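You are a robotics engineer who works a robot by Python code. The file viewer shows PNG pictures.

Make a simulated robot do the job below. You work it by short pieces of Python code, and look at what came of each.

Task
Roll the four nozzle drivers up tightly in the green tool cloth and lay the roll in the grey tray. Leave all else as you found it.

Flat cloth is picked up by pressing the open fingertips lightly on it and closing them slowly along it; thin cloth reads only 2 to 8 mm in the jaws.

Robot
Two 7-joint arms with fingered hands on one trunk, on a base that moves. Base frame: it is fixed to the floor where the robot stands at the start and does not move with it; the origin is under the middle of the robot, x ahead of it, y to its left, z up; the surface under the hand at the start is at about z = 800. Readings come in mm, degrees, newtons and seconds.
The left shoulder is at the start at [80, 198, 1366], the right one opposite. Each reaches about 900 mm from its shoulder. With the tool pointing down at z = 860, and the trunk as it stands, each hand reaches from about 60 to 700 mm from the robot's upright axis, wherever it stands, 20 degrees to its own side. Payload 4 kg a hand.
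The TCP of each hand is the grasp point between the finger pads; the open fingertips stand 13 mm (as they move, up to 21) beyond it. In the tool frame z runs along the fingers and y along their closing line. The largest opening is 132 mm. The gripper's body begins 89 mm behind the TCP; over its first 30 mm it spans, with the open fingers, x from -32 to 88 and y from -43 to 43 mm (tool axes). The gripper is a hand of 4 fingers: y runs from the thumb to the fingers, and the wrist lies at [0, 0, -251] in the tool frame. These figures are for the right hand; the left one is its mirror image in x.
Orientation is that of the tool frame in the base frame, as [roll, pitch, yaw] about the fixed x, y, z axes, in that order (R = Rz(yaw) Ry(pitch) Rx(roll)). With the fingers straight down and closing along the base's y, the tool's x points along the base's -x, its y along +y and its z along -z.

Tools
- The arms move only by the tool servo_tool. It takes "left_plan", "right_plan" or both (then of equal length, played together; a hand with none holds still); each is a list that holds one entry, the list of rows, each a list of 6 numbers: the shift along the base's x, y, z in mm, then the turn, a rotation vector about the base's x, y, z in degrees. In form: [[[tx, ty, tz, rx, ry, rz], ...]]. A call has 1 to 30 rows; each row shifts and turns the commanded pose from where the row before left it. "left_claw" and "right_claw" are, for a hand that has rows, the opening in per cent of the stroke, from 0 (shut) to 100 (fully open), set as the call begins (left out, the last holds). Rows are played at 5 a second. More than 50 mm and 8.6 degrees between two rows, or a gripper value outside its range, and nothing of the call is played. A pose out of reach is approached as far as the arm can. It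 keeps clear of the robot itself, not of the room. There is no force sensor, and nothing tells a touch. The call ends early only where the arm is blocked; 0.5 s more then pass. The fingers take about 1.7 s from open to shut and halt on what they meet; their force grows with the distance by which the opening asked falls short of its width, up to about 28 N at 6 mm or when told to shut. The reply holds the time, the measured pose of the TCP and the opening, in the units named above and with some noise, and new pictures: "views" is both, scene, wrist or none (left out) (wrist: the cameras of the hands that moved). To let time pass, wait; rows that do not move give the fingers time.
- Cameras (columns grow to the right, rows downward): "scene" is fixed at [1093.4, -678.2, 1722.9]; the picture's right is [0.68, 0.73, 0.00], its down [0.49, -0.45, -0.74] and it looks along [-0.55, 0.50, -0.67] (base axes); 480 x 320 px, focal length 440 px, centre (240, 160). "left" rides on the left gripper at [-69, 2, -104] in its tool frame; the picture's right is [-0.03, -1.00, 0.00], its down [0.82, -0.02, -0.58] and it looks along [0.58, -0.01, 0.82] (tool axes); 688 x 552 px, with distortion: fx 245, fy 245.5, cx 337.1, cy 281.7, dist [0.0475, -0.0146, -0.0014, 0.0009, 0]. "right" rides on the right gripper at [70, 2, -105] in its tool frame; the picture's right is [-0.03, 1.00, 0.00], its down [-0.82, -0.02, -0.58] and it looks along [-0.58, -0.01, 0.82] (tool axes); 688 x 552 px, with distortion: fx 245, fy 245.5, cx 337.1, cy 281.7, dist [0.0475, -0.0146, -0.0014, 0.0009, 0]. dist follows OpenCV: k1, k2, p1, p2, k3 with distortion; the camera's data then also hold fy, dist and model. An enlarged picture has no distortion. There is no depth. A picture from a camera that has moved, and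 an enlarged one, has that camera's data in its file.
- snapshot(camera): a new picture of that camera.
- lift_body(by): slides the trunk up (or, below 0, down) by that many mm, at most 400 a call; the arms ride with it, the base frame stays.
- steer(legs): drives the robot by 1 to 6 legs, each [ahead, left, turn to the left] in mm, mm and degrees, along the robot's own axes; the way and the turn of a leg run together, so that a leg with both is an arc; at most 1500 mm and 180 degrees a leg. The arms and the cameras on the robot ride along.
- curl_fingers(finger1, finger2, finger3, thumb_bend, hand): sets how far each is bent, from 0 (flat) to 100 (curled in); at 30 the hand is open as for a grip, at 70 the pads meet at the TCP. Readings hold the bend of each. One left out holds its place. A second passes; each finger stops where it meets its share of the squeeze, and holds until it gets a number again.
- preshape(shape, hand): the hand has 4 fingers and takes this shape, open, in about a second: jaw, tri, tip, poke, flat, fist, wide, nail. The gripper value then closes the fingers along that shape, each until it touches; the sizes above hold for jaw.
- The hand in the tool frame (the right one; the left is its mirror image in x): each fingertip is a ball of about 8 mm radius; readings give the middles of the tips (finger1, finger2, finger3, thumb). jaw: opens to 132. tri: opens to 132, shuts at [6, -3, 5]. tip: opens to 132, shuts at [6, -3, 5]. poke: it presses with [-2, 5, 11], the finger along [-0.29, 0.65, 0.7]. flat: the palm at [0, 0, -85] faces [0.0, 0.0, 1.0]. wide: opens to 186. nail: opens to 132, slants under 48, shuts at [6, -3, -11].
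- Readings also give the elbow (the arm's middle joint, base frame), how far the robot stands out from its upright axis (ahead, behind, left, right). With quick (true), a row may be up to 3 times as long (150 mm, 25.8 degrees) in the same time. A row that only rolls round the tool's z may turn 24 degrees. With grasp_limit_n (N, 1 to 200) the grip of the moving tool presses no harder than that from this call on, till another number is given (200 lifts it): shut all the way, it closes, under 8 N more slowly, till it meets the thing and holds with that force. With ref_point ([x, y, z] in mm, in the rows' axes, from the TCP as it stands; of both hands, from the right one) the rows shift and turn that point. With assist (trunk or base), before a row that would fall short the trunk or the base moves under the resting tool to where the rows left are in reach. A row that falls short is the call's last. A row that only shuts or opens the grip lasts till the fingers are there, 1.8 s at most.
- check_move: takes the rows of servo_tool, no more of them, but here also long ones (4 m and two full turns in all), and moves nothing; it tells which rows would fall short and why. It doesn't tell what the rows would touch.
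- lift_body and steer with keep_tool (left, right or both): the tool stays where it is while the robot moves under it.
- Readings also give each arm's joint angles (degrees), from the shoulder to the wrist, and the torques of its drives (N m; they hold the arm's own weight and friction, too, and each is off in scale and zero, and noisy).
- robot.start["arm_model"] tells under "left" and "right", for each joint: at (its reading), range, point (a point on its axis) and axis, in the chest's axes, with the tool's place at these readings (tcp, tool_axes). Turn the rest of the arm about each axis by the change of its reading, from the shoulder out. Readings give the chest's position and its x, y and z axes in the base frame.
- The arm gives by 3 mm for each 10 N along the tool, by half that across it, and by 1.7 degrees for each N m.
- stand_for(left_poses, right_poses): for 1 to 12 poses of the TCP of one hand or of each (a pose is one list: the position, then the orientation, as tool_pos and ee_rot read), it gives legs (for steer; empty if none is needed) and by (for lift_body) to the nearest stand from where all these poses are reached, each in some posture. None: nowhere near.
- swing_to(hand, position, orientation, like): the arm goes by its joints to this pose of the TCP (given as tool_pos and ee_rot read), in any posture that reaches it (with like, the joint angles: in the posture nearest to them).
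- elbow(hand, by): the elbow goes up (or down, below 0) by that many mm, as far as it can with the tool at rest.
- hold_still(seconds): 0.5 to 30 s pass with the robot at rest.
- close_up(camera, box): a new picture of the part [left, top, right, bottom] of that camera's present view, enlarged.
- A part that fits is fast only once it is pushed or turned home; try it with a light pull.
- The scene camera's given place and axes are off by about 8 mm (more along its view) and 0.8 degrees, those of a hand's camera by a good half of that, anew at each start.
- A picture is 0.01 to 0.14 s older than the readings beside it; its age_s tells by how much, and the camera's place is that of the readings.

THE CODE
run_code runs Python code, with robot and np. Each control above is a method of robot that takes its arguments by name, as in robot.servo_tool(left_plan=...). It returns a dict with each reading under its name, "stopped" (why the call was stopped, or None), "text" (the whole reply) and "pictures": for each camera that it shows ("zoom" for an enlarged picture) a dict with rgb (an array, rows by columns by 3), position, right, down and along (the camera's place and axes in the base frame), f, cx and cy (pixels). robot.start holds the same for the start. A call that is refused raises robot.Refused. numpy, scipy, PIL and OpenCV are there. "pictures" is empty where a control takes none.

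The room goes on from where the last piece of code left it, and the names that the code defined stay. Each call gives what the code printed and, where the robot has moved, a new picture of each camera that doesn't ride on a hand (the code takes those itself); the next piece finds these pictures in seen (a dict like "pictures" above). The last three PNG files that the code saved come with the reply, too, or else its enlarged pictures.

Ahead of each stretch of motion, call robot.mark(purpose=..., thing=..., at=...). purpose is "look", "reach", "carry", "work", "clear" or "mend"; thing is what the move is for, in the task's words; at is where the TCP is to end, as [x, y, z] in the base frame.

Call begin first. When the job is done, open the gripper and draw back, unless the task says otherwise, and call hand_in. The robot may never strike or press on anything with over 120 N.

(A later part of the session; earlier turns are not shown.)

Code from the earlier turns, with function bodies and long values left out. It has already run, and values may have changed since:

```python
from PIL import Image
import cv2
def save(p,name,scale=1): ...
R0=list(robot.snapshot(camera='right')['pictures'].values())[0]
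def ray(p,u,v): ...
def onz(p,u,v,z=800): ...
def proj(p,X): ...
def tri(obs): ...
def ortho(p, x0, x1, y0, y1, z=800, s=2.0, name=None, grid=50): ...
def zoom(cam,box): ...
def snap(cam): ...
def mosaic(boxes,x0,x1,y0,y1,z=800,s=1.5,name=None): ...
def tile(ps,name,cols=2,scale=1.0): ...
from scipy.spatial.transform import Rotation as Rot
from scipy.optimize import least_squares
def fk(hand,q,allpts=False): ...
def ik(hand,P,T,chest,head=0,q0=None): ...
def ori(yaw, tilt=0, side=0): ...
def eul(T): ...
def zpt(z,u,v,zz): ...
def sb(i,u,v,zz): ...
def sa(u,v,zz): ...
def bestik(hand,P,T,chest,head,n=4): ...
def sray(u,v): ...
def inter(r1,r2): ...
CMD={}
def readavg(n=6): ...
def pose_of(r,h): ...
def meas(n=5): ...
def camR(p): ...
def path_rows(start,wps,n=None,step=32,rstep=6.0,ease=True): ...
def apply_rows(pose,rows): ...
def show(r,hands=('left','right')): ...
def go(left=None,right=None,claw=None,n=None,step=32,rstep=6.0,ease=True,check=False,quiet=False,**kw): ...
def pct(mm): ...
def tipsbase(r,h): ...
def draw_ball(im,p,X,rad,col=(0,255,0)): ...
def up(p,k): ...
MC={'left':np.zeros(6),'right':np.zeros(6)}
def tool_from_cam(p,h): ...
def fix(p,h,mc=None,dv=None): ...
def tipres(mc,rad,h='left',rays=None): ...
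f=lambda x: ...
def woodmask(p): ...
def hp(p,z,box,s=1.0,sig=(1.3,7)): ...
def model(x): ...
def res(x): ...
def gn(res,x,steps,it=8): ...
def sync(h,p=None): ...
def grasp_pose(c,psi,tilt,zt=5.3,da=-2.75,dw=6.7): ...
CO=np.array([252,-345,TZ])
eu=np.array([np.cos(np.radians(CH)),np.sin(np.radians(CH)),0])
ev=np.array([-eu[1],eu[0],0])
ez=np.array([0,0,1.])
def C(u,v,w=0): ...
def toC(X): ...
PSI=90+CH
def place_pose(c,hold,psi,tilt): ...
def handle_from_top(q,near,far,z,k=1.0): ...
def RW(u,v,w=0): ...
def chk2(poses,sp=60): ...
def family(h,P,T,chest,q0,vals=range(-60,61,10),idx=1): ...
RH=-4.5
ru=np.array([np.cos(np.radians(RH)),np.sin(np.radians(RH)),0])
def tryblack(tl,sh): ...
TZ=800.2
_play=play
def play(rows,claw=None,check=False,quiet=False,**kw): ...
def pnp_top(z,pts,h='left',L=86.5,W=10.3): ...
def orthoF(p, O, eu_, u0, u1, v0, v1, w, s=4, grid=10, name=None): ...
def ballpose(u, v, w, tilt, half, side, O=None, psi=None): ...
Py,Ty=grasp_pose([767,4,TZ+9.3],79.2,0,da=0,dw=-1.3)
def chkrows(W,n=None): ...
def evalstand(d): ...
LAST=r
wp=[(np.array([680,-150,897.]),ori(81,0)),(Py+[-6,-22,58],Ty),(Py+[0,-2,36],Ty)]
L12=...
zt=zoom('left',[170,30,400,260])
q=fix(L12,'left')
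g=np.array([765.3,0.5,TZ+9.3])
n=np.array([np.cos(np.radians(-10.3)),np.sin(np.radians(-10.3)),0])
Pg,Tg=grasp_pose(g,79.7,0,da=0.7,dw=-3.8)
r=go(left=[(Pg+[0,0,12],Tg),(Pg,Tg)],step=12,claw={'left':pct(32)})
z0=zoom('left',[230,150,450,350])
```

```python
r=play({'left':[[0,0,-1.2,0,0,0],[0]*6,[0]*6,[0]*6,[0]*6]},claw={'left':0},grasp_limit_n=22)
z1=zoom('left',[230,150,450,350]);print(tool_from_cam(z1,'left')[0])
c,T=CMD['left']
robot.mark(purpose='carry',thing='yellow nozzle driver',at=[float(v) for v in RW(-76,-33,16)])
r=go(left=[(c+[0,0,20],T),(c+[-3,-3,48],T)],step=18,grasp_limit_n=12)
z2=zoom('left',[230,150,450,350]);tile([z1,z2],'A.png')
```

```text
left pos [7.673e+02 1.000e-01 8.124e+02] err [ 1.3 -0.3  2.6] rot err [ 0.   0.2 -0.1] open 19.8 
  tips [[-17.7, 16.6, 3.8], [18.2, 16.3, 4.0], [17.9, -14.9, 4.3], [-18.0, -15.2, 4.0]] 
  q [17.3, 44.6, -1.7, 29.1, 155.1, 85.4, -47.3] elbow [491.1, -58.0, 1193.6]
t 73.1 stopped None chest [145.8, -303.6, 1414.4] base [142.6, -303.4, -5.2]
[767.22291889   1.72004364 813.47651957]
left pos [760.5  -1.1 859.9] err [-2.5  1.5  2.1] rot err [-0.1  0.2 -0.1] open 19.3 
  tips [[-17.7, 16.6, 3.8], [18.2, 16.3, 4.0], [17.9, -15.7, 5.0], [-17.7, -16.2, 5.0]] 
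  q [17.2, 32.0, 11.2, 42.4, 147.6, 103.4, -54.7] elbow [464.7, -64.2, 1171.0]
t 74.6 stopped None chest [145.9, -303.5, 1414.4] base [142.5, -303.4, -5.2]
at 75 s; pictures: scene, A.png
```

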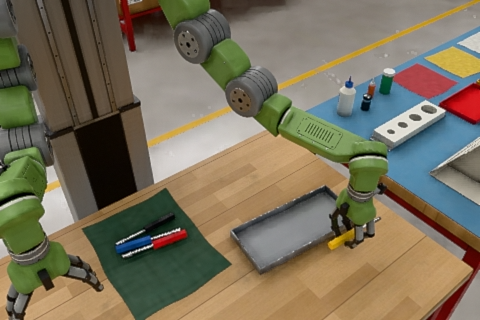

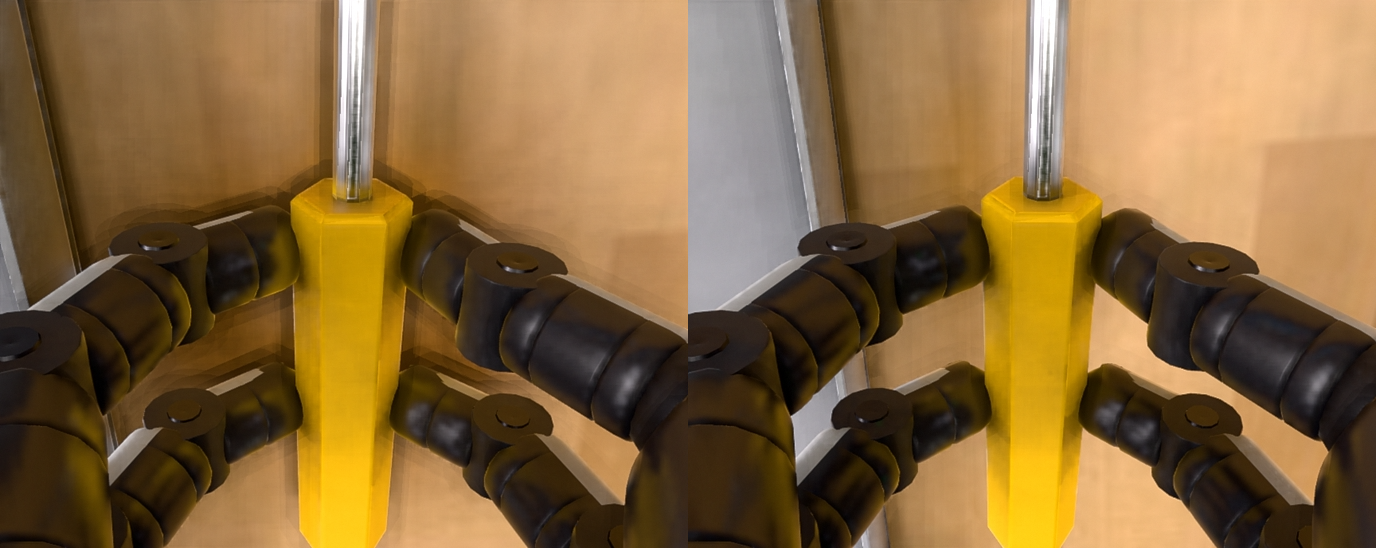

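```python
sync('left',z2)
TR=ori(90+RH,0)
c,T=CMD['left']
wl=[(c+[-50,-35,25],T),(np.array([480,-250,890.]),ori(84,0)),(RW(-85,-15,62),TR),(RW(-100,-32,38),TR)]
wr=[(RW(0,-230,150),ori(50,0)),(RW(-45,-180,105),ori(PSI,0))]
go(left=wl,right=wr,step=38,check=True)
r=go(left=wl,right=wr,step=38)
L13=snap('left');R13=snap('right');z2=zoom('left',[230,150,450,350])
tile([L13,R13,z2],'A.png')
```

```text
left sync by [-1.8  1.2  2.3]
right hand would fall short: row 16, 17, 18, 19, 20, 21 (row 16: the arm would meet the robot's body; short by 9.0 mm and 4.0 degrees; another posture of the arm reaches the last pose; with assist the robot looks for a place from which the rows are in reach)
left fingertips at the last pose, as now bent (base frame): [[300.0, -370.0, 833.0], [297.0, -406.0, 833.0], [329.0, -408.0, 832.0], [332.0, -372.0, 832.0]]
right fingertips at the last pose, as now bent (base frame): [[280.0, -549.0, 901.0], [284.0, -513.0, 901.0], [431.0, -528.0, 901.0], [427.0, -564.0, 901.0]]
left pos [ 576.2 -160.6  889.4] err [262.1 227.5  51.2] rot err [ 0.2  0.1 -3.3] open 19.2 
  tips [[-17.7, 16.6, 3.8], [18.2, 16.3, 4.0], [17.9, -15.7, 5.0], [-17.7, -16.2, 5.0]] 
  q [-3.1, -17.4, 34.9, 86.8, 131.6, 131.7, -47.7] elbow [274.8, -117.3, 1102.0]
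right pos [ 442.4 -609.3  972.4] err [ 85.1 -69.4  67.2] rot err [  0.1  -0.1 -55.2] open 131.8 
  tips [[18.3, 73.8, 5.0], [-18.7, 74.0, 5.4], [-18.6, -74.3, 5.1], [17.7, -73.2, 5.6]] 
  q [18.6, -42.8, 57.2, 99.4, 117.8, 150.5, -24.8] elbow [168.8, -492.9, 1134.7]
t 77.9 stopped stopped in row 10 (right hand): the arm was blocked (arm near the robot's body); the commanded pose is now the measured one chest [143.4, -303.9, 1410.6] base [142.5, -303.4, -5.2]
t: 77.9
left_tool_pos: [576.2, -160.6, 889.4]
left_ee_rot: [179.9, 0.2, -97.8]
left_opening: 19.2
left_shape: jaw
left_bend: [65.0, 65.0, 66.0, 65.0]
left_fingertips: [[-17.7, 16.6, 3.8], [18.2, 16.3, 4.0], [17.9, -15.7, 5.0], [-17.7, -16.2, 5.0]]
left_joint angles: [-3.1, -17.4, 34.9, 86.8, 131.6, 131.7, -47.7]
left_joint torques: [-0.98, 7.21, 10.34, 5.67, 0.0, 0.06, -0.09]
left_elbow: [274.8, -117.3, 1102.0]
right_tool_pos: [442.4, -609.3, 972.4]
right_ee_rot: [180.0, 0.1, -151.2]
right_opening: 131.8
right_shape: jaw
right_bend: [30.0, 30.0, 30.0, 30.0]
right_fingertips: [[18.3, 73.8, 5.0], [-18.7, 74.0, 5.4], [-18.6, -74.3, 5.1], [17.7, -73.2, 5.6]]
right_joint angles: [18.6, -42.8, 57.2, 99.4, 117.8, 150.5, -24.8]
right_joint torques: [-0.39, 2.14, 9.42, 5.17, -0.01, 0.04, 0.2]
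right_elbow: [168.8, -492.9, 1134.7]
right hand out of reach, approached as far as the arm can: row 9 (row 9: the arm would meet the robot's body; short by 7.0 mm and 3.0 degrees)
left joints allow a turn about the tool's z of: [130.0, -220.0]
right joints allow a turn about the tool's z of: [200.0, 0.0]
trunk travel left (down, up): [-820.0, 20.0]
robot x, y, heading: [142.5, -303.4, -5.2]
stands out: [481.0, 275.0, 275.0, 363.0]
chest position: [143.4, -303.9, 1410.6]
chest axes: [[0.996, -0.0895, -0.0011], [0.0895, 0.996, 0.0002], [0.0011, -0.0003, 1.0]]
stopped in row 10 (right hand): the arm was blocked (arm near the robot's body); the commanded pose is now the measured one
Traceback (most recent call last):
  File "code60", line 8, in <module>
    r=go(left=wl,right=wr,step=38)
  File "code8", line 49, in go
    return play(rows,claw,check,quiet,**kw)
  File "code46", line 4, in play
    r=_play(rows,claw,check,quiet,**kw)
  File "code8", line 43, in play
    if r['stopped']: print(r['text']); raise RuntimeError('stopped')
                                       ^^^^^^^^^^^^^^^^^^^^^^^^^^^^^
RuntimeError: stopped
at 78 s; pictures: scene
```

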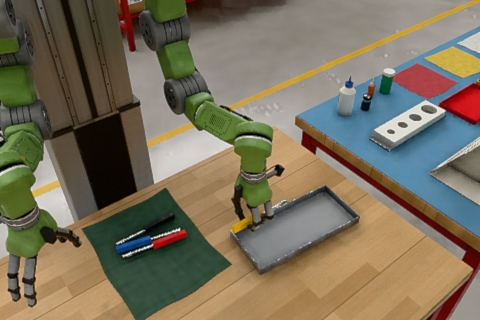

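```python
sync('left');sync('right')
_play2=play
def play(rows,claw=None,check=False,quiet=False,force=False,**kw):
    if check: return _play(rows,claw,True,quiet,**kw)
    if not force and any(np.abs(np.array(rs)).max()>0 for rs in rows.values()):
        t=robot.check_move(**{h+'_plan':[[[float(v) for v in r] for r in rs]] for h,rs in rows.items()})['text']
        if 'every row is in reach' not in t:
            print(t);raise RuntimeError('check failed, nothing moved')
    return _play2(rows,claw,False,quiet,**kw)
wl=[(np.array([470,-255,890.]),ori(84,0)),(RW(-85,-15,62),TR),(RW(-100,-32,38),TR)]
robot.mark(purpose='carry',thing='yellow nozzle driver',at=[float(v) for v in RW(-76,-32,16)])
r=go(left=wl,step=38)
L13=snap('left');R13=snap('right');z2=zoom('left',[230,150,450,350])
tile([L13,R13,z2],'A.png')
```

```text
left sync by [263.  227.2  51. ]
right sync by [ 83.3 -69.7  67. ]
left pos [ 311.1 -389.2  839.8] err [-3.  -1.1  1.6] rot err [ 0.3 -0.1 -0.2] open 18.6 
  tips [[-17.7, 16.6, 3.8], [18.2, 16.3, 4.0], [18.4, -15.5, 3.8], [-18.0, -16.1, 4.2]] 
  q [-70.6, -20.0, 19.9, 98.2, 137.8, 121.7, 29.1] elbow [234.0, -92.6, 1085.1]
t 81.0 stopped None chest [142.4, -304.1, 1410.4] base [142.5, -303.4, -5.2]
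at 81 s; pictures: scene, A.png
```

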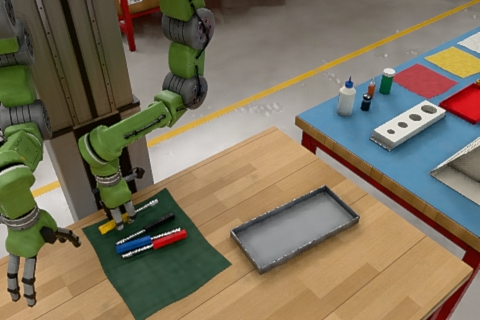

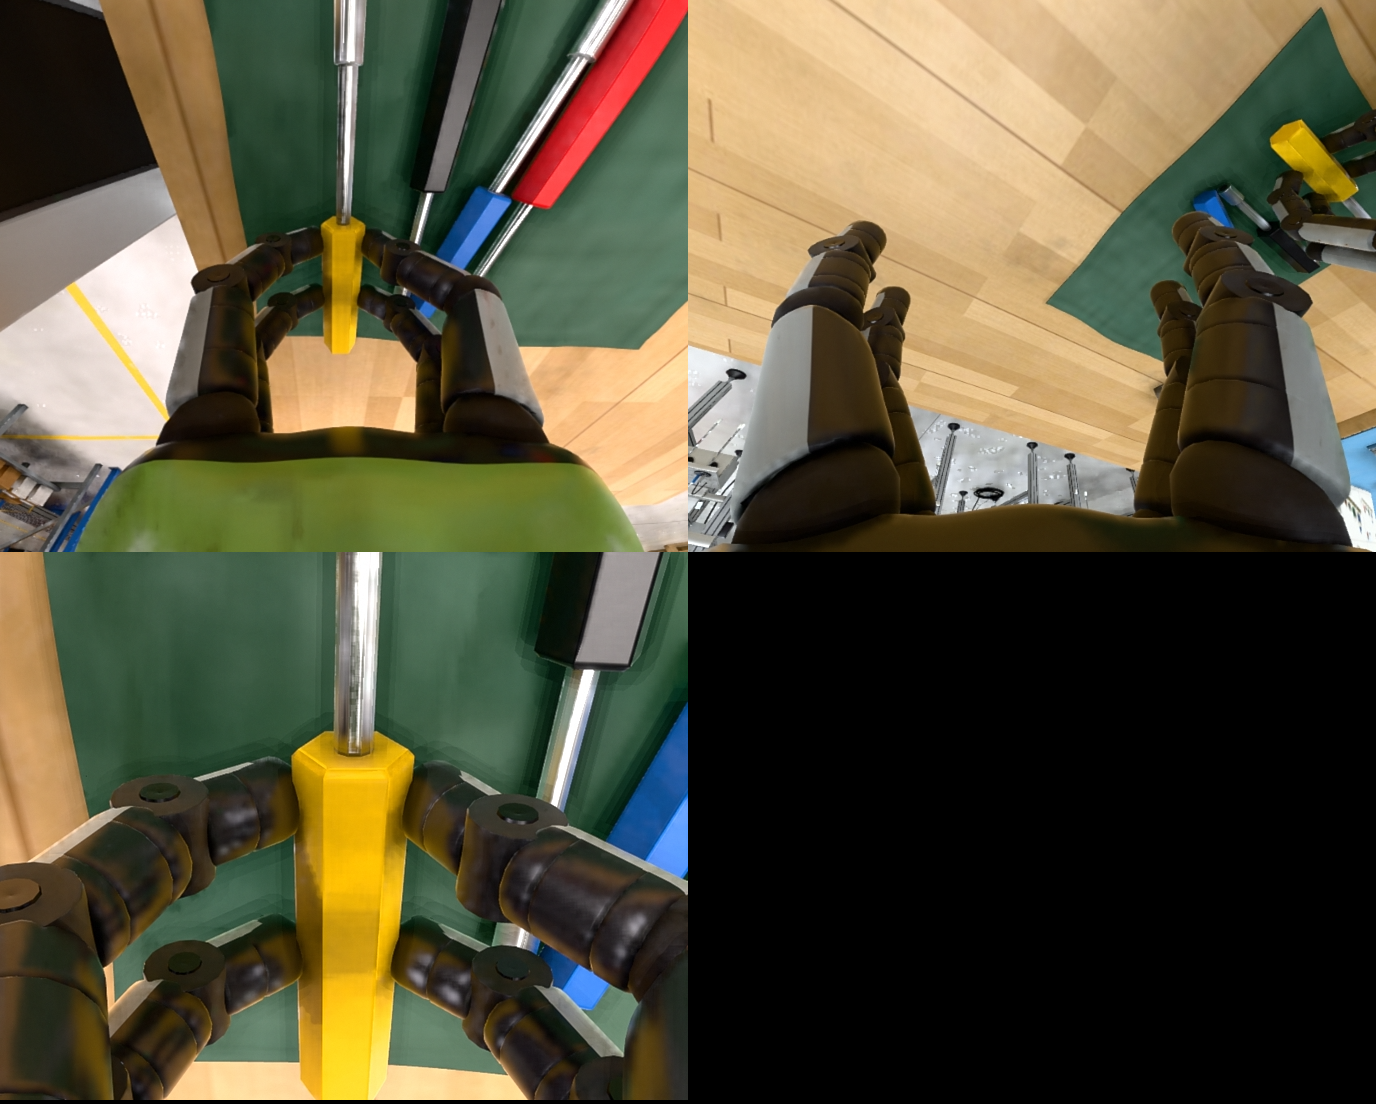

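```python
sync('left',L13)
r=go(left=[(RW(-100,-32,22),TR),(RW(-96,-32,17.2),TR),(RW(-80,-32,16.8),TR)],step=8)
r=play({'left':[list(-2.5*ru)+[0,0,0],list(-2.5*ru)+[0,0,0],[0]*6]},claw={'left':pct(31)})
L14=snap('left')
orthoF(fix(L14,'left'),CO,eu,20,220,-130,130,11.8,s=4,grid=25,name='A.png')
print(np.round(toC(tipsbase(LAST,'left')),1))
TC=ori(PSI,0)
def chk(left=None,right=None,n=30):
    W={h:w for h,w in (('left',left),('right',right)) if w is not None}
    print(chkrows(W,n))
wr=[(C(190,-150,130),ori(60,0)),(C(140,-60,70),TC),(C(134,-57,16),TC)]
wl=[(CMD['left'][0]+[0,0,50],TC),(C(140,57,70),TC),(C(140,57,16),TC)]
chk(wl,wr)
chk(wl+[(C(u,57,w),TC) for u,w in ((130,55),(22,45),(22,12),(60,90),(150,50))],wr+[(C(u,-57,w),TC) for u,w in ((130,55),(22,45),(22,12),(60,90),(150,50))])
```

```text
left sync by [-2.  -0.5  1.6]
left pos [ 335.1 -388.6  815.6] err [ 1.1  1.  -1.4] rot err [-0.1  0.2  0.2] open 18.4 
  tips [[-17.7, 16.6, 3.8], [18.2, 16.3, 4.0], [17.8, -15.1, 4.0], [-18.0, -16.1, 4.2]] 
  q [-65.8, -17.4, 16.9, 94.3, 142.1, 114.9, 28.7] elbow [235.3, -97.9, 1082.2]
t 83.4 stopped None chest [142.4, -304.0, 1410.4] base [142.5, -303.4, -5.2]
left pos [ 329.1 -390.   814.3] err [ 0.  -0.8 -2.7] rot err [-0.1  0.2  0.2] open 30.5 
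  tips [[-17.9, 22.1, 5.6], [18.1, 22.5, 5.0], [18.0, -21.6, 5.1], [-18.3, -22.0, 5.0]] 
  q [-66.7, -17.8, 16.9, 94.7, 142.1, 115.0, 29.5] elbow [236.6, -96.2, 1078.1]
t 84.5 stopped None chest [142.4, -303.9, 1410.4] base [142.5, -303.4, -5.2]
[[ 58.7 -19.5   8.5]
 [ 59.4 -55.5   9.2]
 [103.5 -54.1   9. ]
 [102.8 -17.8   9. ]]
every row is in reach
every row is in reach
at 85 s; pictures: scene, A.png
```

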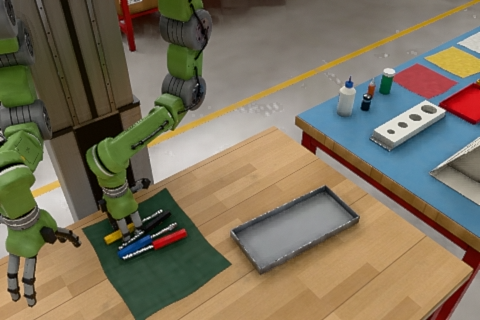

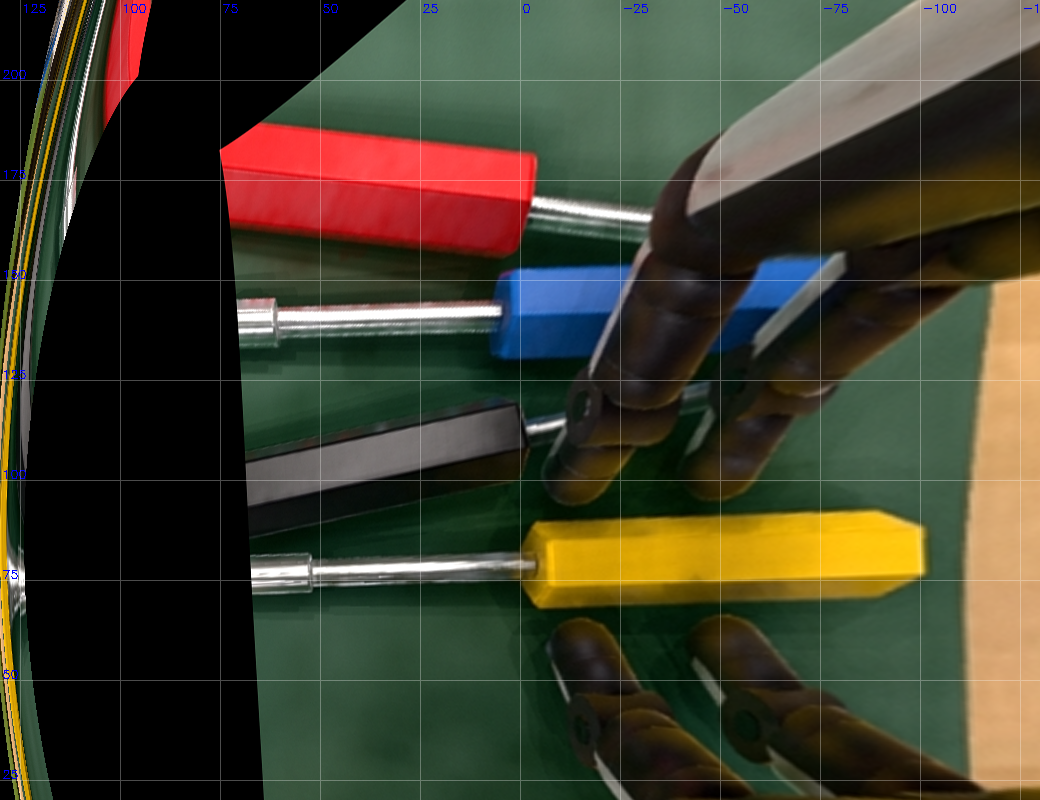

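```python
sync('left',L14)
def bp(u,v,w,tilt,half,side): return ballpose(u,v,w,tilt,half,side,O=C,psi=PSI)
c,T=CMD['left']
robot.mark(purpose='work',thing='blue nozzle driver',at=[float(v) for v in bp(141,21,24.3,15,22,1)[0]])
wl=[(c+[0,0,20],T),bp(125,5,44,8,22,1),bp(141,38,38,15,22,1),bp(141,38,25,15,22,1)]
r=go(left=wl,step=18,rstep=5)
z3=zoom('left',[200,60,480,400]);print(np.round(toC(tipsbase(LAST,'left')),1))
tile([z3,orthoF(fix(z3,'left'),CO,eu,60,200,-100,110,21,s=3.3,grid=10)],'A.png')
```

```text
left sync by [-0.2  1.1 -2.6]
left pos [ 377.  -322.8  837.4] err [ 0.6 -2.9  1.5] rot err [-0.3  0.   0.1] open 31.4 
  tips [[-18.8, 22.8, 5.2], [18.1, 22.5, 5.0], [18.0, -22.5, 5.2], [-17.5, -23.2, 4.4]] 
  q [-41.5, -21.0, 24.5, 91.8, 140.2, 134.7, -7.5] elbow [230.4, -104.0, 1091.6]
t 86.8 stopped None chest [142.8, -303.9, 1410.4] base [142.5, -303.4, -5.2]
[[ 98.6  53.9  38. ]
 [ 99.   17.   38.3]
 [142.4  17.1  26.4]
 [143.2  52.6  26.9]]
at 87 s; pictures: scene, A.png
```

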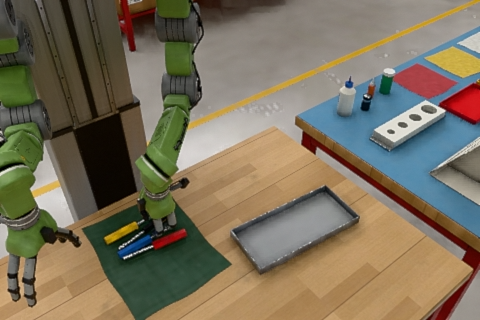

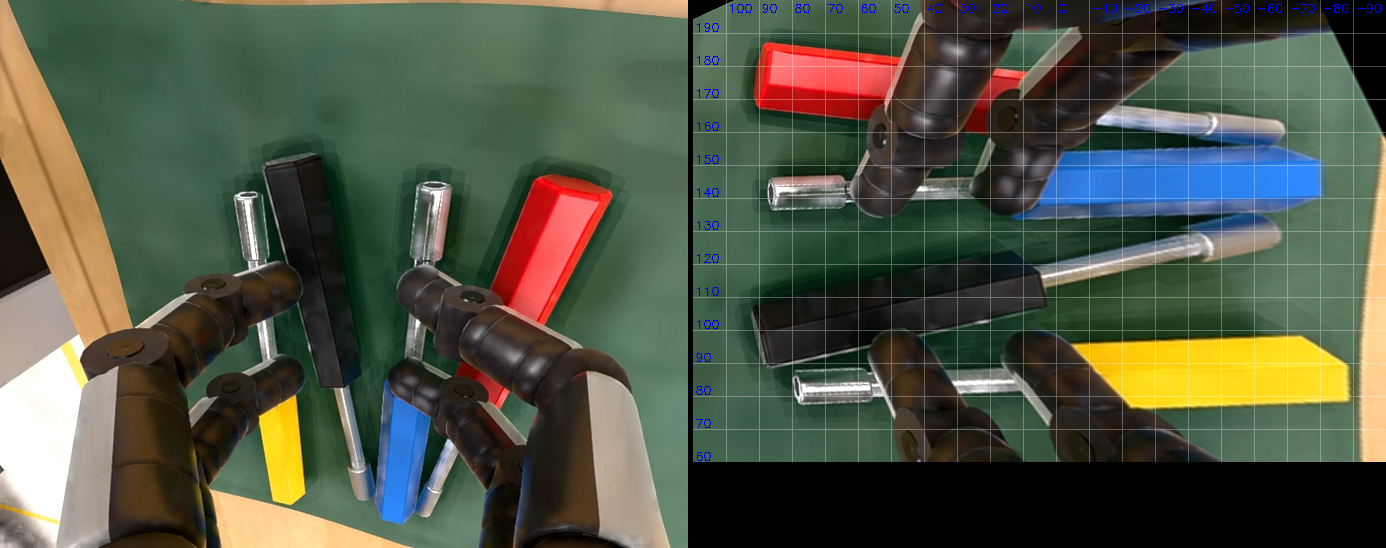

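```python
c,T=CMD['left']
r=go(left=[(c-2.4*ez,T),(c-2.4*ez-11.5*ev,T)],step=5)
z3=zoom('left',[200,60,480,400]);print(np.round(toC(tipsbase(LAST,'left')),1))
tile([z3,orthoF(fix(z3,'left'),CO,eu,60,200,-100,110,21,s=3.3,grid=10)],'A.png')
```

```text
left pos [ 376.  -332.1  834.5] err [ 0.8 -0.8  1. ] rot err [-0.4 -0.2  0.2] open 31.4 
  tips [[-18.8, 22.8, 5.2], [18.1, 22.5, 5.0], [18.0, -22.5, 5.2], [-17.5, -23.2, 4.4]] 
  q [-43.1, -19.5, 23.7, 90.7, 141.2, 133.5, -5.1] elbow [236.2, -108.1, 1089.0]
t 88.1 stopped None chest [142.7, -303.9, 1410.4] base [142.5, -303.4, -5.2]
[[ 98.5  44.5  35. ]
 [ 99.    7.6  35.3]
 [142.5   7.8  23.7]
 [143.2  43.3  24. ]]
at 88 s; pictures: scene, A.png
```

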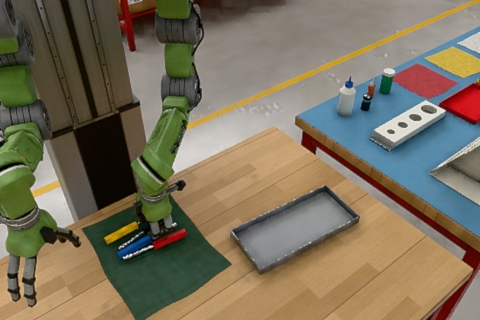

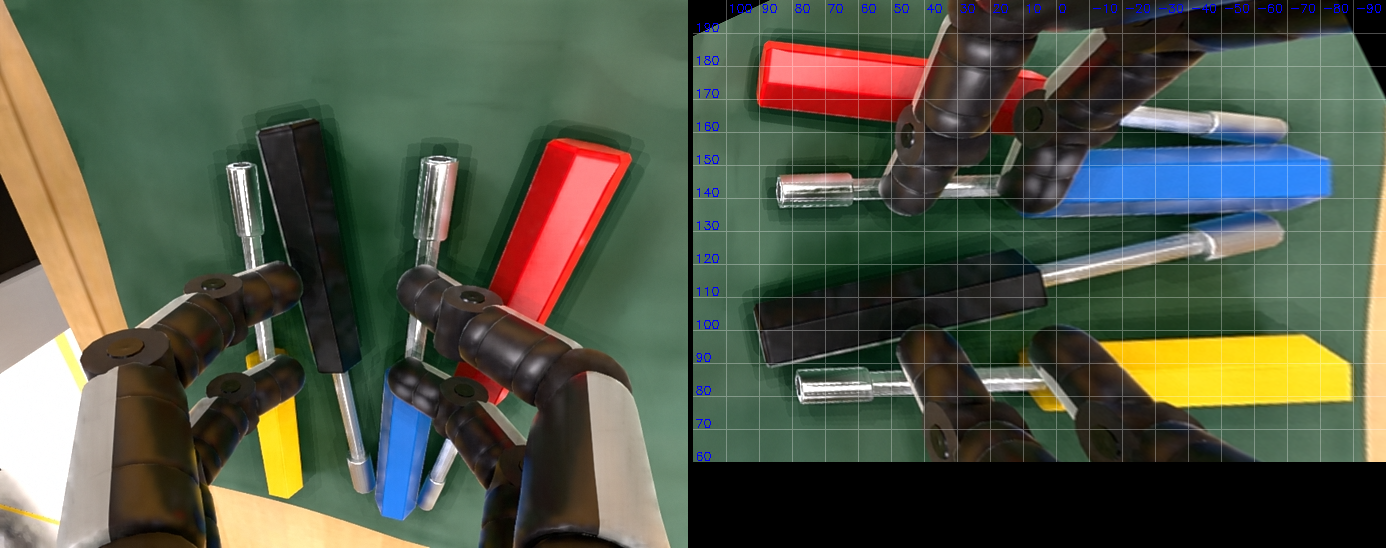

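```python
c,T=CMD['left']
r=go(left=[(c-7*ev,T)],n=2,quiet=True)
z3=zoom('left',[200,60,480,400])
a=orthoF(fix(z3,'left'),CO,eu,60,200,-100,110,21,s=3.3,grid=10)
c,T=CMD['left']
SP=58;V0=5
wl=[(c+14*ez+6*ev,T),(C(75,45,58),ori(PSI,6)),(C(30,V0+SP,48),TC)]
wr=[(C(170,-170,135),ori(52,0)),(C(90,-75,85),ori(78,0)),(C(30,V0-SP,48),TC)]
chk(wl+[(C(30,V0+SP,12),TC)],wr+[(C(30,V0-SP,12),TC)])
go(left=wl,right=wr,check=True,step=30)
Image.fromarray(a).save('A.png')
```

```text
every row is in reach
every row is in reach
left fingertips at the last pose, as now bent (base frame): [[268.0, -265.0, 844.0], [264.0, -301.0, 844.0], [310.0, -306.0, 844.0], [314.0, -270.0, 844.0]]
right fingertips at the last pose, as now bent (base frame): [[201.0, -412.0, 843.0], [205.0, -376.0, 843.0], [352.0, -391.0, 843.0], [348.0, -427.0, 843.0]]
at 89 s; pictures: scene, A.png
```

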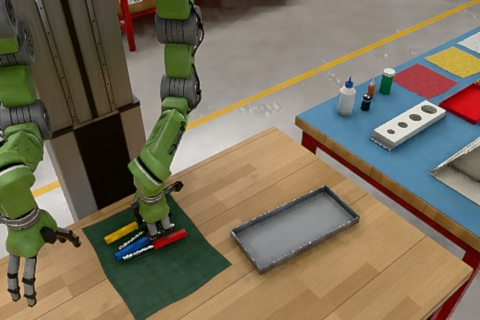

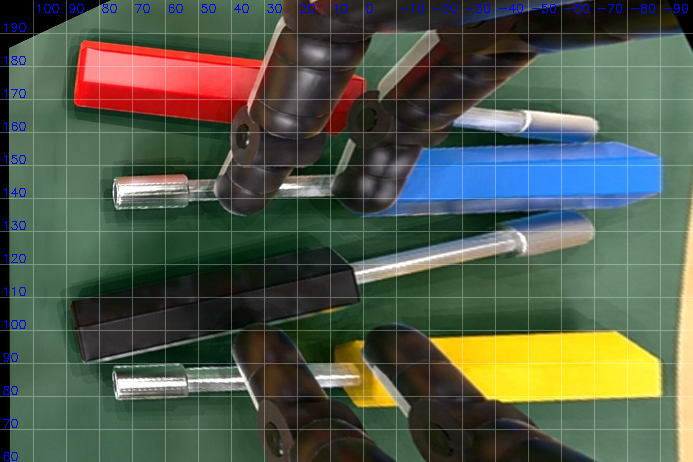

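```python
robot.mark(purpose='reach',thing='near edge of the green tool cloth',at=[float(v) for v in C(28,V0+SP,14)])
r=go(left=wl,right=wr,step=30,claw={'left':pct(34),'right':pct(34)})
L15=snap('left');R15=snap('right')
tile([L15,R15],'A.png')
zR=zoom('right',[255,200,435,345]);U2=up(zR,2);im=U2['rgb'].copy()
Pt,Tt=tool_from_cam(R15,'right')
for X in Pt+np.array([[-18,25,5.2],[18,25,5.2],[18,-25,5.2],[-18,-25,5.2]])@Tt.T: draw_ball(im,U2,X,8)
Image.fromarray(im).save('B.png')
U3=up(R0,3);Image.fromarray(U3['rgb'][560:1060,400:1700]).save('C.png')
```

```text
left pos [ 374.8 -335.7  842. ] err [ 86.4 -50.2  -6.2] rot err [ 1.1 14.8  0.1] open 35.4 
  tips [[-18.0, 25.1, 5.2], [17.8, 25.6, 4.4], [17.8, -24.8, 5.3], [-18.0, -25.5, 5.6]] 
  q [-43.7, -20.5, 26.5, 90.0, 140.3, 135.1, -5.4] elbow [236.7, -110.7, 1089.3]
right pos [ 436.9 -597.7  966.6] err [ 160.6 -196.9  118.4] rot err [ -0.   -0.  -50.7] open 85.2 
  tips [[18.4, 44.7, 5.5], [-17.5, 44.8, 5.8], [-18.3, -44.4, 5.8], [18.6, -52.3, 5.6]] 
  q [16.2, -41.5, 52.0, 103.8, 116.8, 151.5, -27.8] elbow [160.9, -491.0, 1124.6]
t 90.4 stopped stopped in row 3 (right hand): the arm was blocked (arm near the robot's body); the commanded pose is now the measured one chest [143.9, -304.2, 1408.9] base [142.5, -303.4, -5.2]
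t: 90.4
left_tool_pos: [374.8, -335.7, 842.0]
left_ee_rot: [165.2, -0.4, -95.8]
left_opening: 35.4
left_shape: jaw
left_bend: [60.0, 60.0, 60.0, 59.0]
left_fingertips: [[-18.0, 25.1, 5.2], [17.8, 25.6, 4.4], [17.8, -24.8, 5.3], [-18.0, -25.5, 5.6]]
left_joint angles: [-43.7, -20.5, 26.5, 90.0, 140.3, 135.1, -5.4]
left_joint torques: [-1.04, 4.84, 8.88, 5.26, 0.12, 0.37, -0.01]
left_elbow: [236.7, -110.7, 1089.3]
right_tool_pos: [436.9, -597.7, 966.6]
right_ee_rot: [-180.0, 0.0, -146.7]
right_opening: 85.2
right_shape: jaw
right_bend: [47.0, 47.0, 47.0, 41.0]
right_fingertips: [[18.4, 44.7, 5.5], [-17.5, 44.8, 5.8], [-18.3, -44.4, 5.8], [18.6, -52.3, 5.6]]
right_joint angles: [16.2, -41.5, 52.0, 103.8, 116.8, 151.5, -27.8]
right_joint torques: [-0.6, 2.08, 9.21, 5.2, -0.03, -0.03, 0.24]
right_elbow: [160.9, -491.0, 1124.6]
left joints allow a turn about the tool's z of: [170.0, -180.0]
right joints allow a turn about the tool's z of: [210.0, 0.0]
trunk travel left (down, up): [-819.0, 21.0]
robot x, y, heading: [142.5, -303.4, -5.2]
stands out: [386.0, 275.0, 318.0, 343.0]
chest position: [143.9, -304.2, 1408.9]
chest axes: [[0.996, -0.0895, -0.0011], [0.0895, 0.996, 0.0007], [0.001, -0.0007, 1.0]]
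stopped in row 3 (right hand): the arm was blocked (arm near the robot's body); the commanded pose is now the measured one
Traceback (most recent call last):
  File "code8", line 49, in go
    return play(rows,claw,check,quiet,**kw)
  File "code61", line 10, in play
    return _play2(rows,claw,False,quiet,**kw)
  File "code46", line 4, in play
    r=_play(rows,claw,check,quiet,**kw)
  File "code8", line 43, in play
    if r['stopped']: print(r['text']); raise RuntimeError('stopped')
                                       ^^^^^^^^^^^^^^^^^^^^^^^^^^^^^
RuntimeError: stopped
at 91 s; pictures: scene
```

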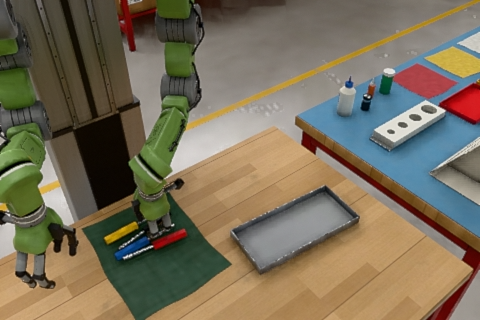

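```python
sync('left');sync('right')
ch=np.array(LAST['chest position']);Rb=Rot.from_euler('z',-5.15,degrees=True).as_matrix()
def trace(h,wps,n=12):
    q=np.array(LAST[h+'_joint angles'],float);pose=CMD[h]
    for rw in path_rows(CMD[h],wps,n,ease=False):
        pose=apply_rows(pose,[rw]);q,e=ik(h,pose[0],pose[1],ch,-5.15,q)
        _,_,pts=fk(h,q,True);print(np.round(pose[0]),q.round(),'j3',pts[2].round(),'elb',pts[3].round(),round(e,1))
wr=[(np.array([480,-575,950.]),ori(38,0)),(np.array([455,-470,915.]),ori(62,0)),(C(100,-70,80),ori(80,0)),(C(30,V0-SP,48),TC)]
trace('right',wr+[(C(28,V0-SP,12),TC)])
print();family('right',C(28,V0-SP,12),TC,ch,np.array([-60,-40,10,110,140,110,20.]),range(-60,-9,10))
print();family('left',C(28,V0+SP,12),TC,ch,np.array([-70,-40,10,110,140,110,20.]),range(-60,-9,10))
```

```text
left sync by [ 86.8 -49.8  -5.8]
right sync by [ 161.  -196.9  117.9]
[ 474. -583.  955.] [ 11. -34.  49.  98. 118. 150. -24.] j3 [ -14. -180. -140.] elb [  65. -194. -292.] 0.0
[ 479. -562.  945.] [  6. -32.  46.  99. 120. 147. -23.] j3 [ -12. -187. -142.] elb [  63. -195. -296.] 0.0
[ 475. -532.  935.] [  0. -33.  44. 101. 123. 145. -21.] j3 [ -14. -197. -140.] elb [  52. -197. -299.] 0.0
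[ 467. -499.  926.] [ -7. -34.  41. 102. 125. 142. -18.] j3 [ -15. -208. -139.] elb [  42. -201. -301.] 0.0
[ 456. -472.  916.] [-13. -34.  39. 104. 127. 139. -16.] j3 [ -15. -218. -138.] elb [  33. -207. -303.] 0.0
[ 438. -457.  907.] [-17. -36.  36. 106. 129. 135. -15.] j3 [ -17. -227. -135.] elb [  18. -216. -303.] 0.0
[ 405. -444.  898.] [-23. -40.  33. 111. 132. 131. -12.] j3 [ -23. -239. -128.] elb [  -8. -233. -299.] 0.0
[ 368. -433.  888.] [-30. -45.  30. 116. 136. 126.  -6.] j3 [ -25. -255. -119.] elb [ -32. -259. -291.] 0.0
[ 334. -421.  877.] [-39. -47.  26. 118. 139. 120.   2.] j3 [ -19. -274. -113.] elb [ -40. -291. -283.] 0.0
[ 297. -408.  865.] [-52. -49.  22. 120. 142. 115.  17.] j3 [  -0. -297. -110.] elb [ -27. -332. -276.] 0.0
[ 276. -401.  847.] [-61. -49.  19. 119. 145. 110.  26.] j3 [  17. -307. -111.] elb [  -7. -351. -275.] 0.0
[ 274. -401.  812.] [-62. -46.  16. 114. 148. 102.  31.] j3 [  21. -303. -117.] elb [  -3. -349. -281.] 0.0

-60 [-62. -60.  41.  98. 151.  95.  34.] [[124, -629, 1325], [113, -646, 1155], [162, -571, 1101], [274, -401, 1064]]
-50 [-62. -50.  24. 110. 149. 100.  32.] [[133, -615, 1301], [110, -650, 1135], [161, -573, 1088], [274, -401, 1064]]
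-40 [-62. -40.   5. 120. 148. 104.  30.] [[144, -597, 1281], [108, -652, 1122], [161, -573, 1079], [274, -401, 1064]]
-30 [-62. -30. -14. 130. 147. 105.  30.] [[158, -577, 1264], [108, -653, 1118], [160, -574, 1076], [274, -401, 1064]]

-60 [-70. -60.  58.  81. 152.  95.  40.] [[201, 27, 1325], [209, -3, 1156], [233, -89, 1102], [286, -285, 1064]]
-50 [-70. -50.  40.  94. 149. 102.  37.] [[205, 11, 1301], [207, 4, 1129], [232, -86, 1084], [286, -285, 1064]]
-40 [-70. -40.  22. 106. 146. 107.  35.] [[211, -9, 1280], [206, 8, 1109], [232, -85, 1070], [286, -285, 1064]]
-30 [-70. -30.   3. 117. 144. 110.  33.] [[217, -33, 1263], [206, 9, 1097], [232, -85, 1062], [286, -285, 1064]]
-20 [-70. -20. -16. 127. 144. 111.  33.] [[224, -58, 1251], [206, 10, 1094], [232, -85, 1060], [286, -285, 1064]]
at 91 s; pictures: none, as the robot has not moved
```

```python
c,T=CMD['left']
wl=[(c+10*ez+6*ev,T),(C(75,45,58),ori(PSI,6)),(C(30,V0+SP,48),TC)]
robot.mark(purpose='reach',thing='near edge of the green tool cloth',at=[float(v) for v in C(28,V0+SP,14)])
r=go(left=wl,right=wr,step=28,claw={'left':pct(34),'right':pct(34)})
L15=snap('left');R15=snap('right')
tile([L15,R15],'A.png')
zR=zoom('right',[255,200,435,345]);U2=up(zR,2);im=U2['rgb'].copy()
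Pt,Tt=tool_from_cam(R15,'right')
for X in Pt+np.array([[-18,25,5.2],[18,25,5.2],[18,-25,5.2],[-18,-25,5.2]])@Tt.T: draw_ball(im,U2,X,8)
Image.fromarray(im).save('B.png')
U3=up(R0,3);Image.fromarray(U3['rgb'][560:1060,400:1700]).save('C.png')
```

```text
left pos [ 288.1 -286.1  847.5] err [-0.3 -0.6 -0.7] rot err [-0.3 -0.1 -0.2] open 35.4 
  tips [[-18.0, 25.1, 5.2], [17.8, 25.6, 4.4], [17.8, -24.8, 5.3], [-18.0, -25.5, 5.6]] 
  q [-69.3, -39.5, 20.0, 114.2, 141.3, 115.9, 29.6] elbow [205.1, 8.2, 1109.1]
right pos [ 274.6 -401.7  847.2] err [-1.7 -0.9 -1. ] rot err [ 0.1 -0.   0.1] open 33.1 
  tips [[17.6, 24.4, 5.6], [-17.8, 23.4, 4.6], [-17.5, -24.1, 5.3], [17.8, -23.6, 4.8]] 
  q [-61.1, -47.8, 17.5, 120.5, 144.7, 109.7, 26.5] elbow [105.5, -657.3, 1134.6]
t 95.7 stopped None chest [141.8, -302.7, 1409.0] base [142.5, -303.4, -5.2]
at 96 s; pictures: scene, A.png, B.png, C.png
```

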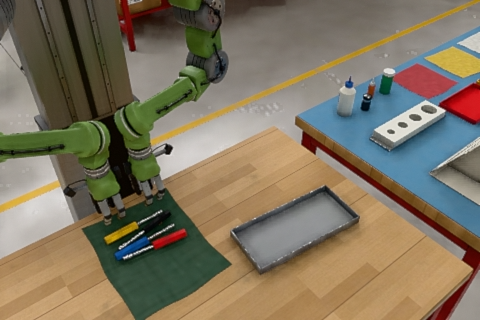

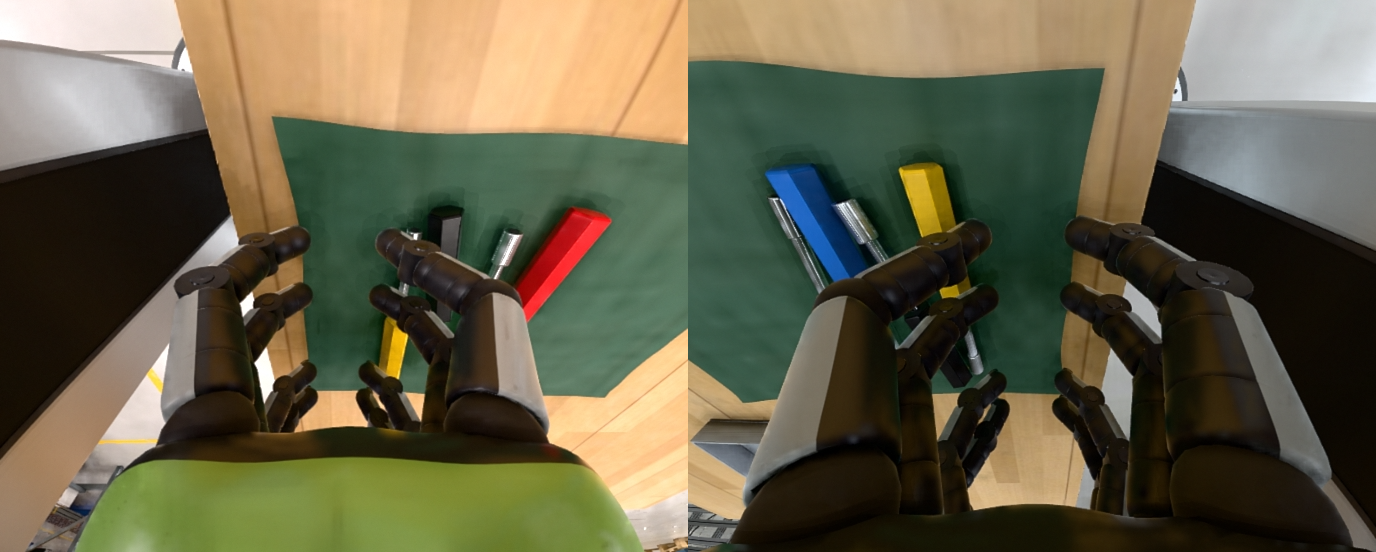

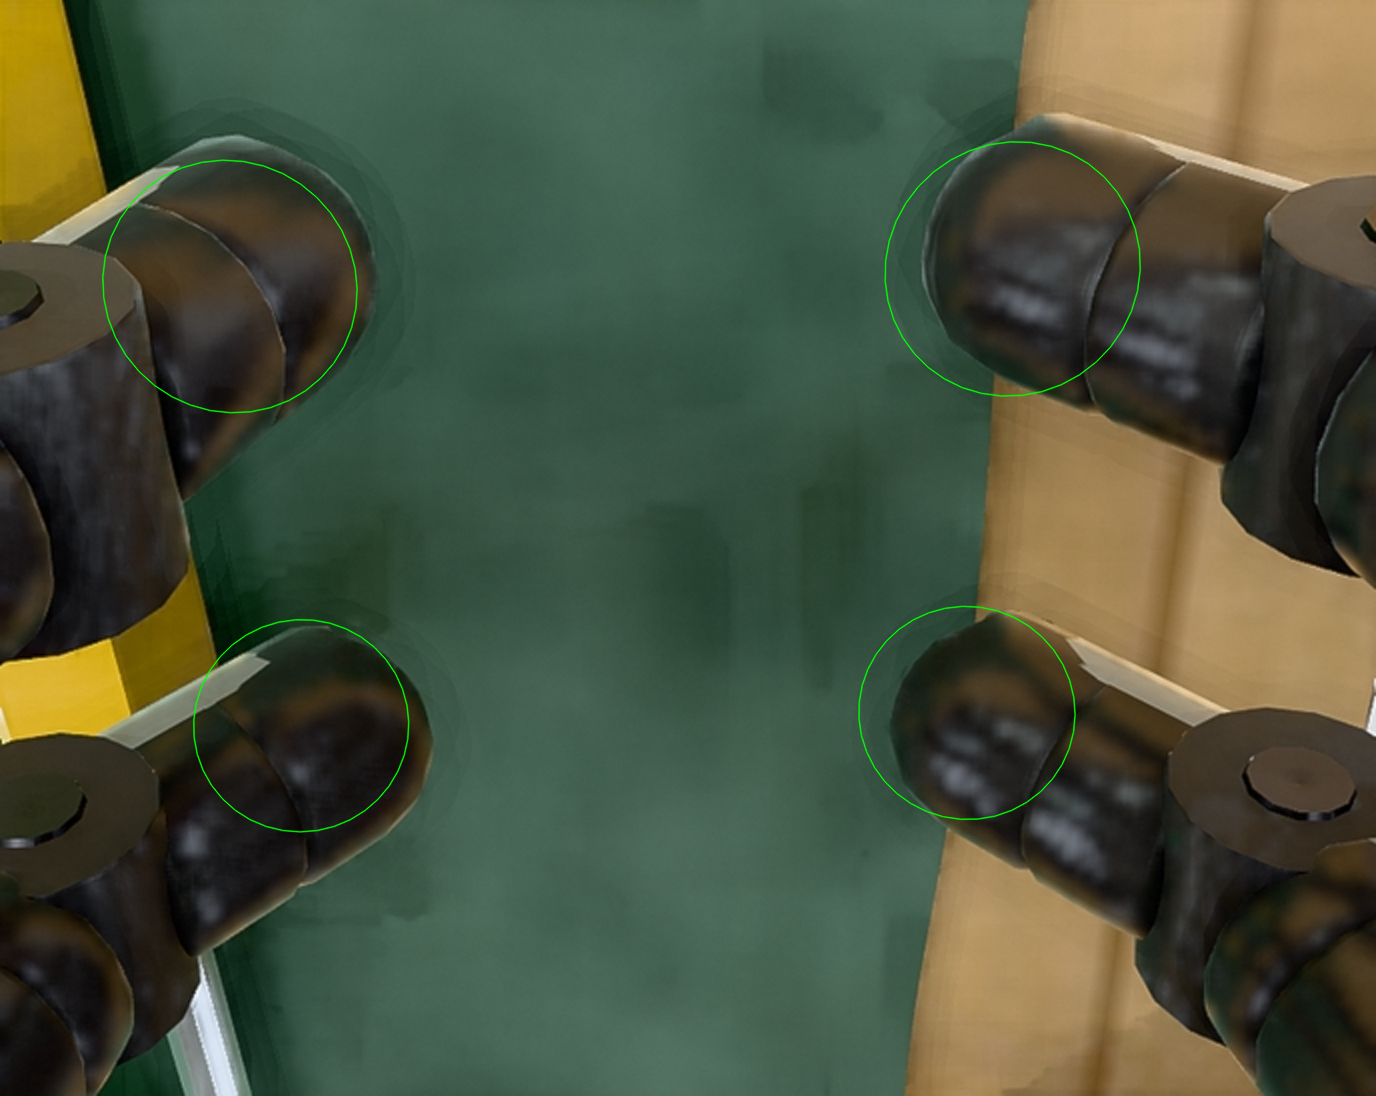

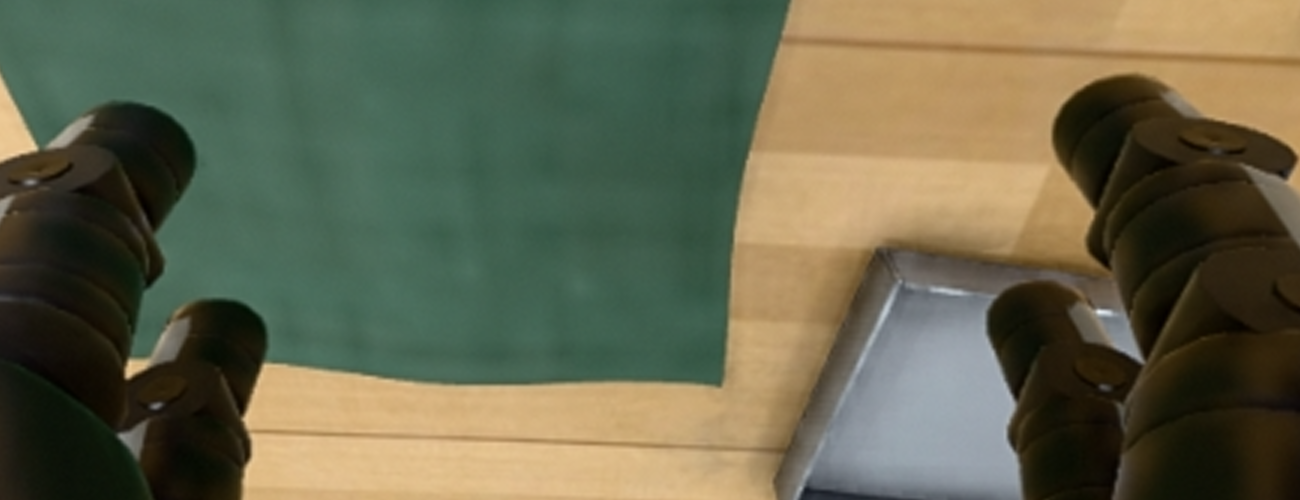

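```python
obsR=[(U2,[18,-24.6,5.2],[(235,136),(290,153),(345,195),(372,255),(370,315),(335,370)]),
(U2,[18,24.6,5.2],[(1050,115),(990,142),(945,190),(922,260),(940,325),(975,365)]),
(U2,[-18,-24.6,5.2],[(315,627),(370,645),(412,685),(433,740),(420,795),(385,832)]),
(U2,[-18,24.6,5.2],[(1005,613),(950,635),(908,675),(890,730),(905,785),(935,815)])]
off=np.array([400,560])
obsR+=[(U3,[18,-74,5.2],np.array([(122,101),(160,110),(188,135),(196,162),(188,185)])+off),
(U3,[18,74,5.2],np.array([(1128,74),(1088,84),(1060,108),(1052,135),(1060,162)])+off),
(U3,[-18,-74,5.2],np.array([(215,299),(248,306),(265,325),(267,348)])+off),
(U3,[-18,74,5.2],np.array([(1040,281),(1005,291),(989,312),(987,332)])+off)]
raysR=[]
for p,X,pts in obsR:
    Pt,Tt=tool_from_cam(R15 if p is U2 else R0,'right')
    for u,v in pts:
        o,d=ray(p,float(u),float(v));raysR.append((Tt.T@d,np.array(X,float)))
f=lambda x:np.r_[tipres(x[:6],x[6],'right',raysR)/0.5,x[:3]/4,x[3:6]/0.35,(x[6]-7.9)/0.3]
s_=least_squares(f,np.r_[np.zeros(6),8]);print(np.round(s_.x,2),np.round(tipres(s_.x[:6],s_.x[6],'right',raysR),1))
MC['right']=s_.x[:6]
a=orthoF(fix(L15,'left'),CO,eu,-40,210,-150,160,1.2,s=2.2,grid=25);b=orthoF(fix(R15,'right'),CO,eu,-40,210,-150,160,1.2,s=2.2,grid=25)
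tile([a,b],'A.png')
def cloth_edge(p,h,vs,u0=-25,u1=30):
    q=fix(p,h);out=[]
    for v in vs:
        us=np.arange(u0,u1,0.25);uv=proj(q,np.array([C(u,v,1.2) for u in us])).astype(np.float32)
        col=cv2.remap(p['rgb'],uv[None,:,0],uv[None,:,1],cv2.INTER_LINEAR)[0].astype(int)
        gmask=col[:,1]>col[:,0]+3
        out.append(float(us[np.argmax(gmask)]) if gmask.any() else None)
    return out
vs=list(range(-100,131,15));print(vs);print(cloth_edge(L15,'left',vs));print(cloth_edge(R15,'right',vs))
```

```text
[-3.81 -1.8   5.45 -0.03  0.28  0.14  8.03] [ 0.3 -0.  -0.1 -0.2 -0.2 -0.4  0.4 -0.  -0.2 -0.  -0.1 -0.1  0.1 -0.2
 -0.2  0.2  0.3  0.2 -0.  -0.6 -0.4 -0.   0.2  0.   0.3  0.2  0.  -0.1
 -0.3  0.3  0.3  0.4  0.1 -0.1 -0.4  0.1  0.3  0.4 -0.5 -0.1  0.2  0.5]
[-100, -85, -70, -55, -40, -25, -10, 5, 20, 35, 50, 65, 80, 95, 110, 125]
[7.75, 8.5, 1.75, 2.0, 1.5, 1.25, 1.0, 6.5, 6.5, 3.0, 3.25, 8.75, 1.25, -1.0, -3.75, -6.5]
[-2.0, -0.5, 0.0, 5.75, -0.25, -0.5, 3.0, 2.75, 1.25, 2.0, 2.5, 2.25, 0.5, 0.25, 4.5, -1.5]
at 96 s; pictures: A.png
```

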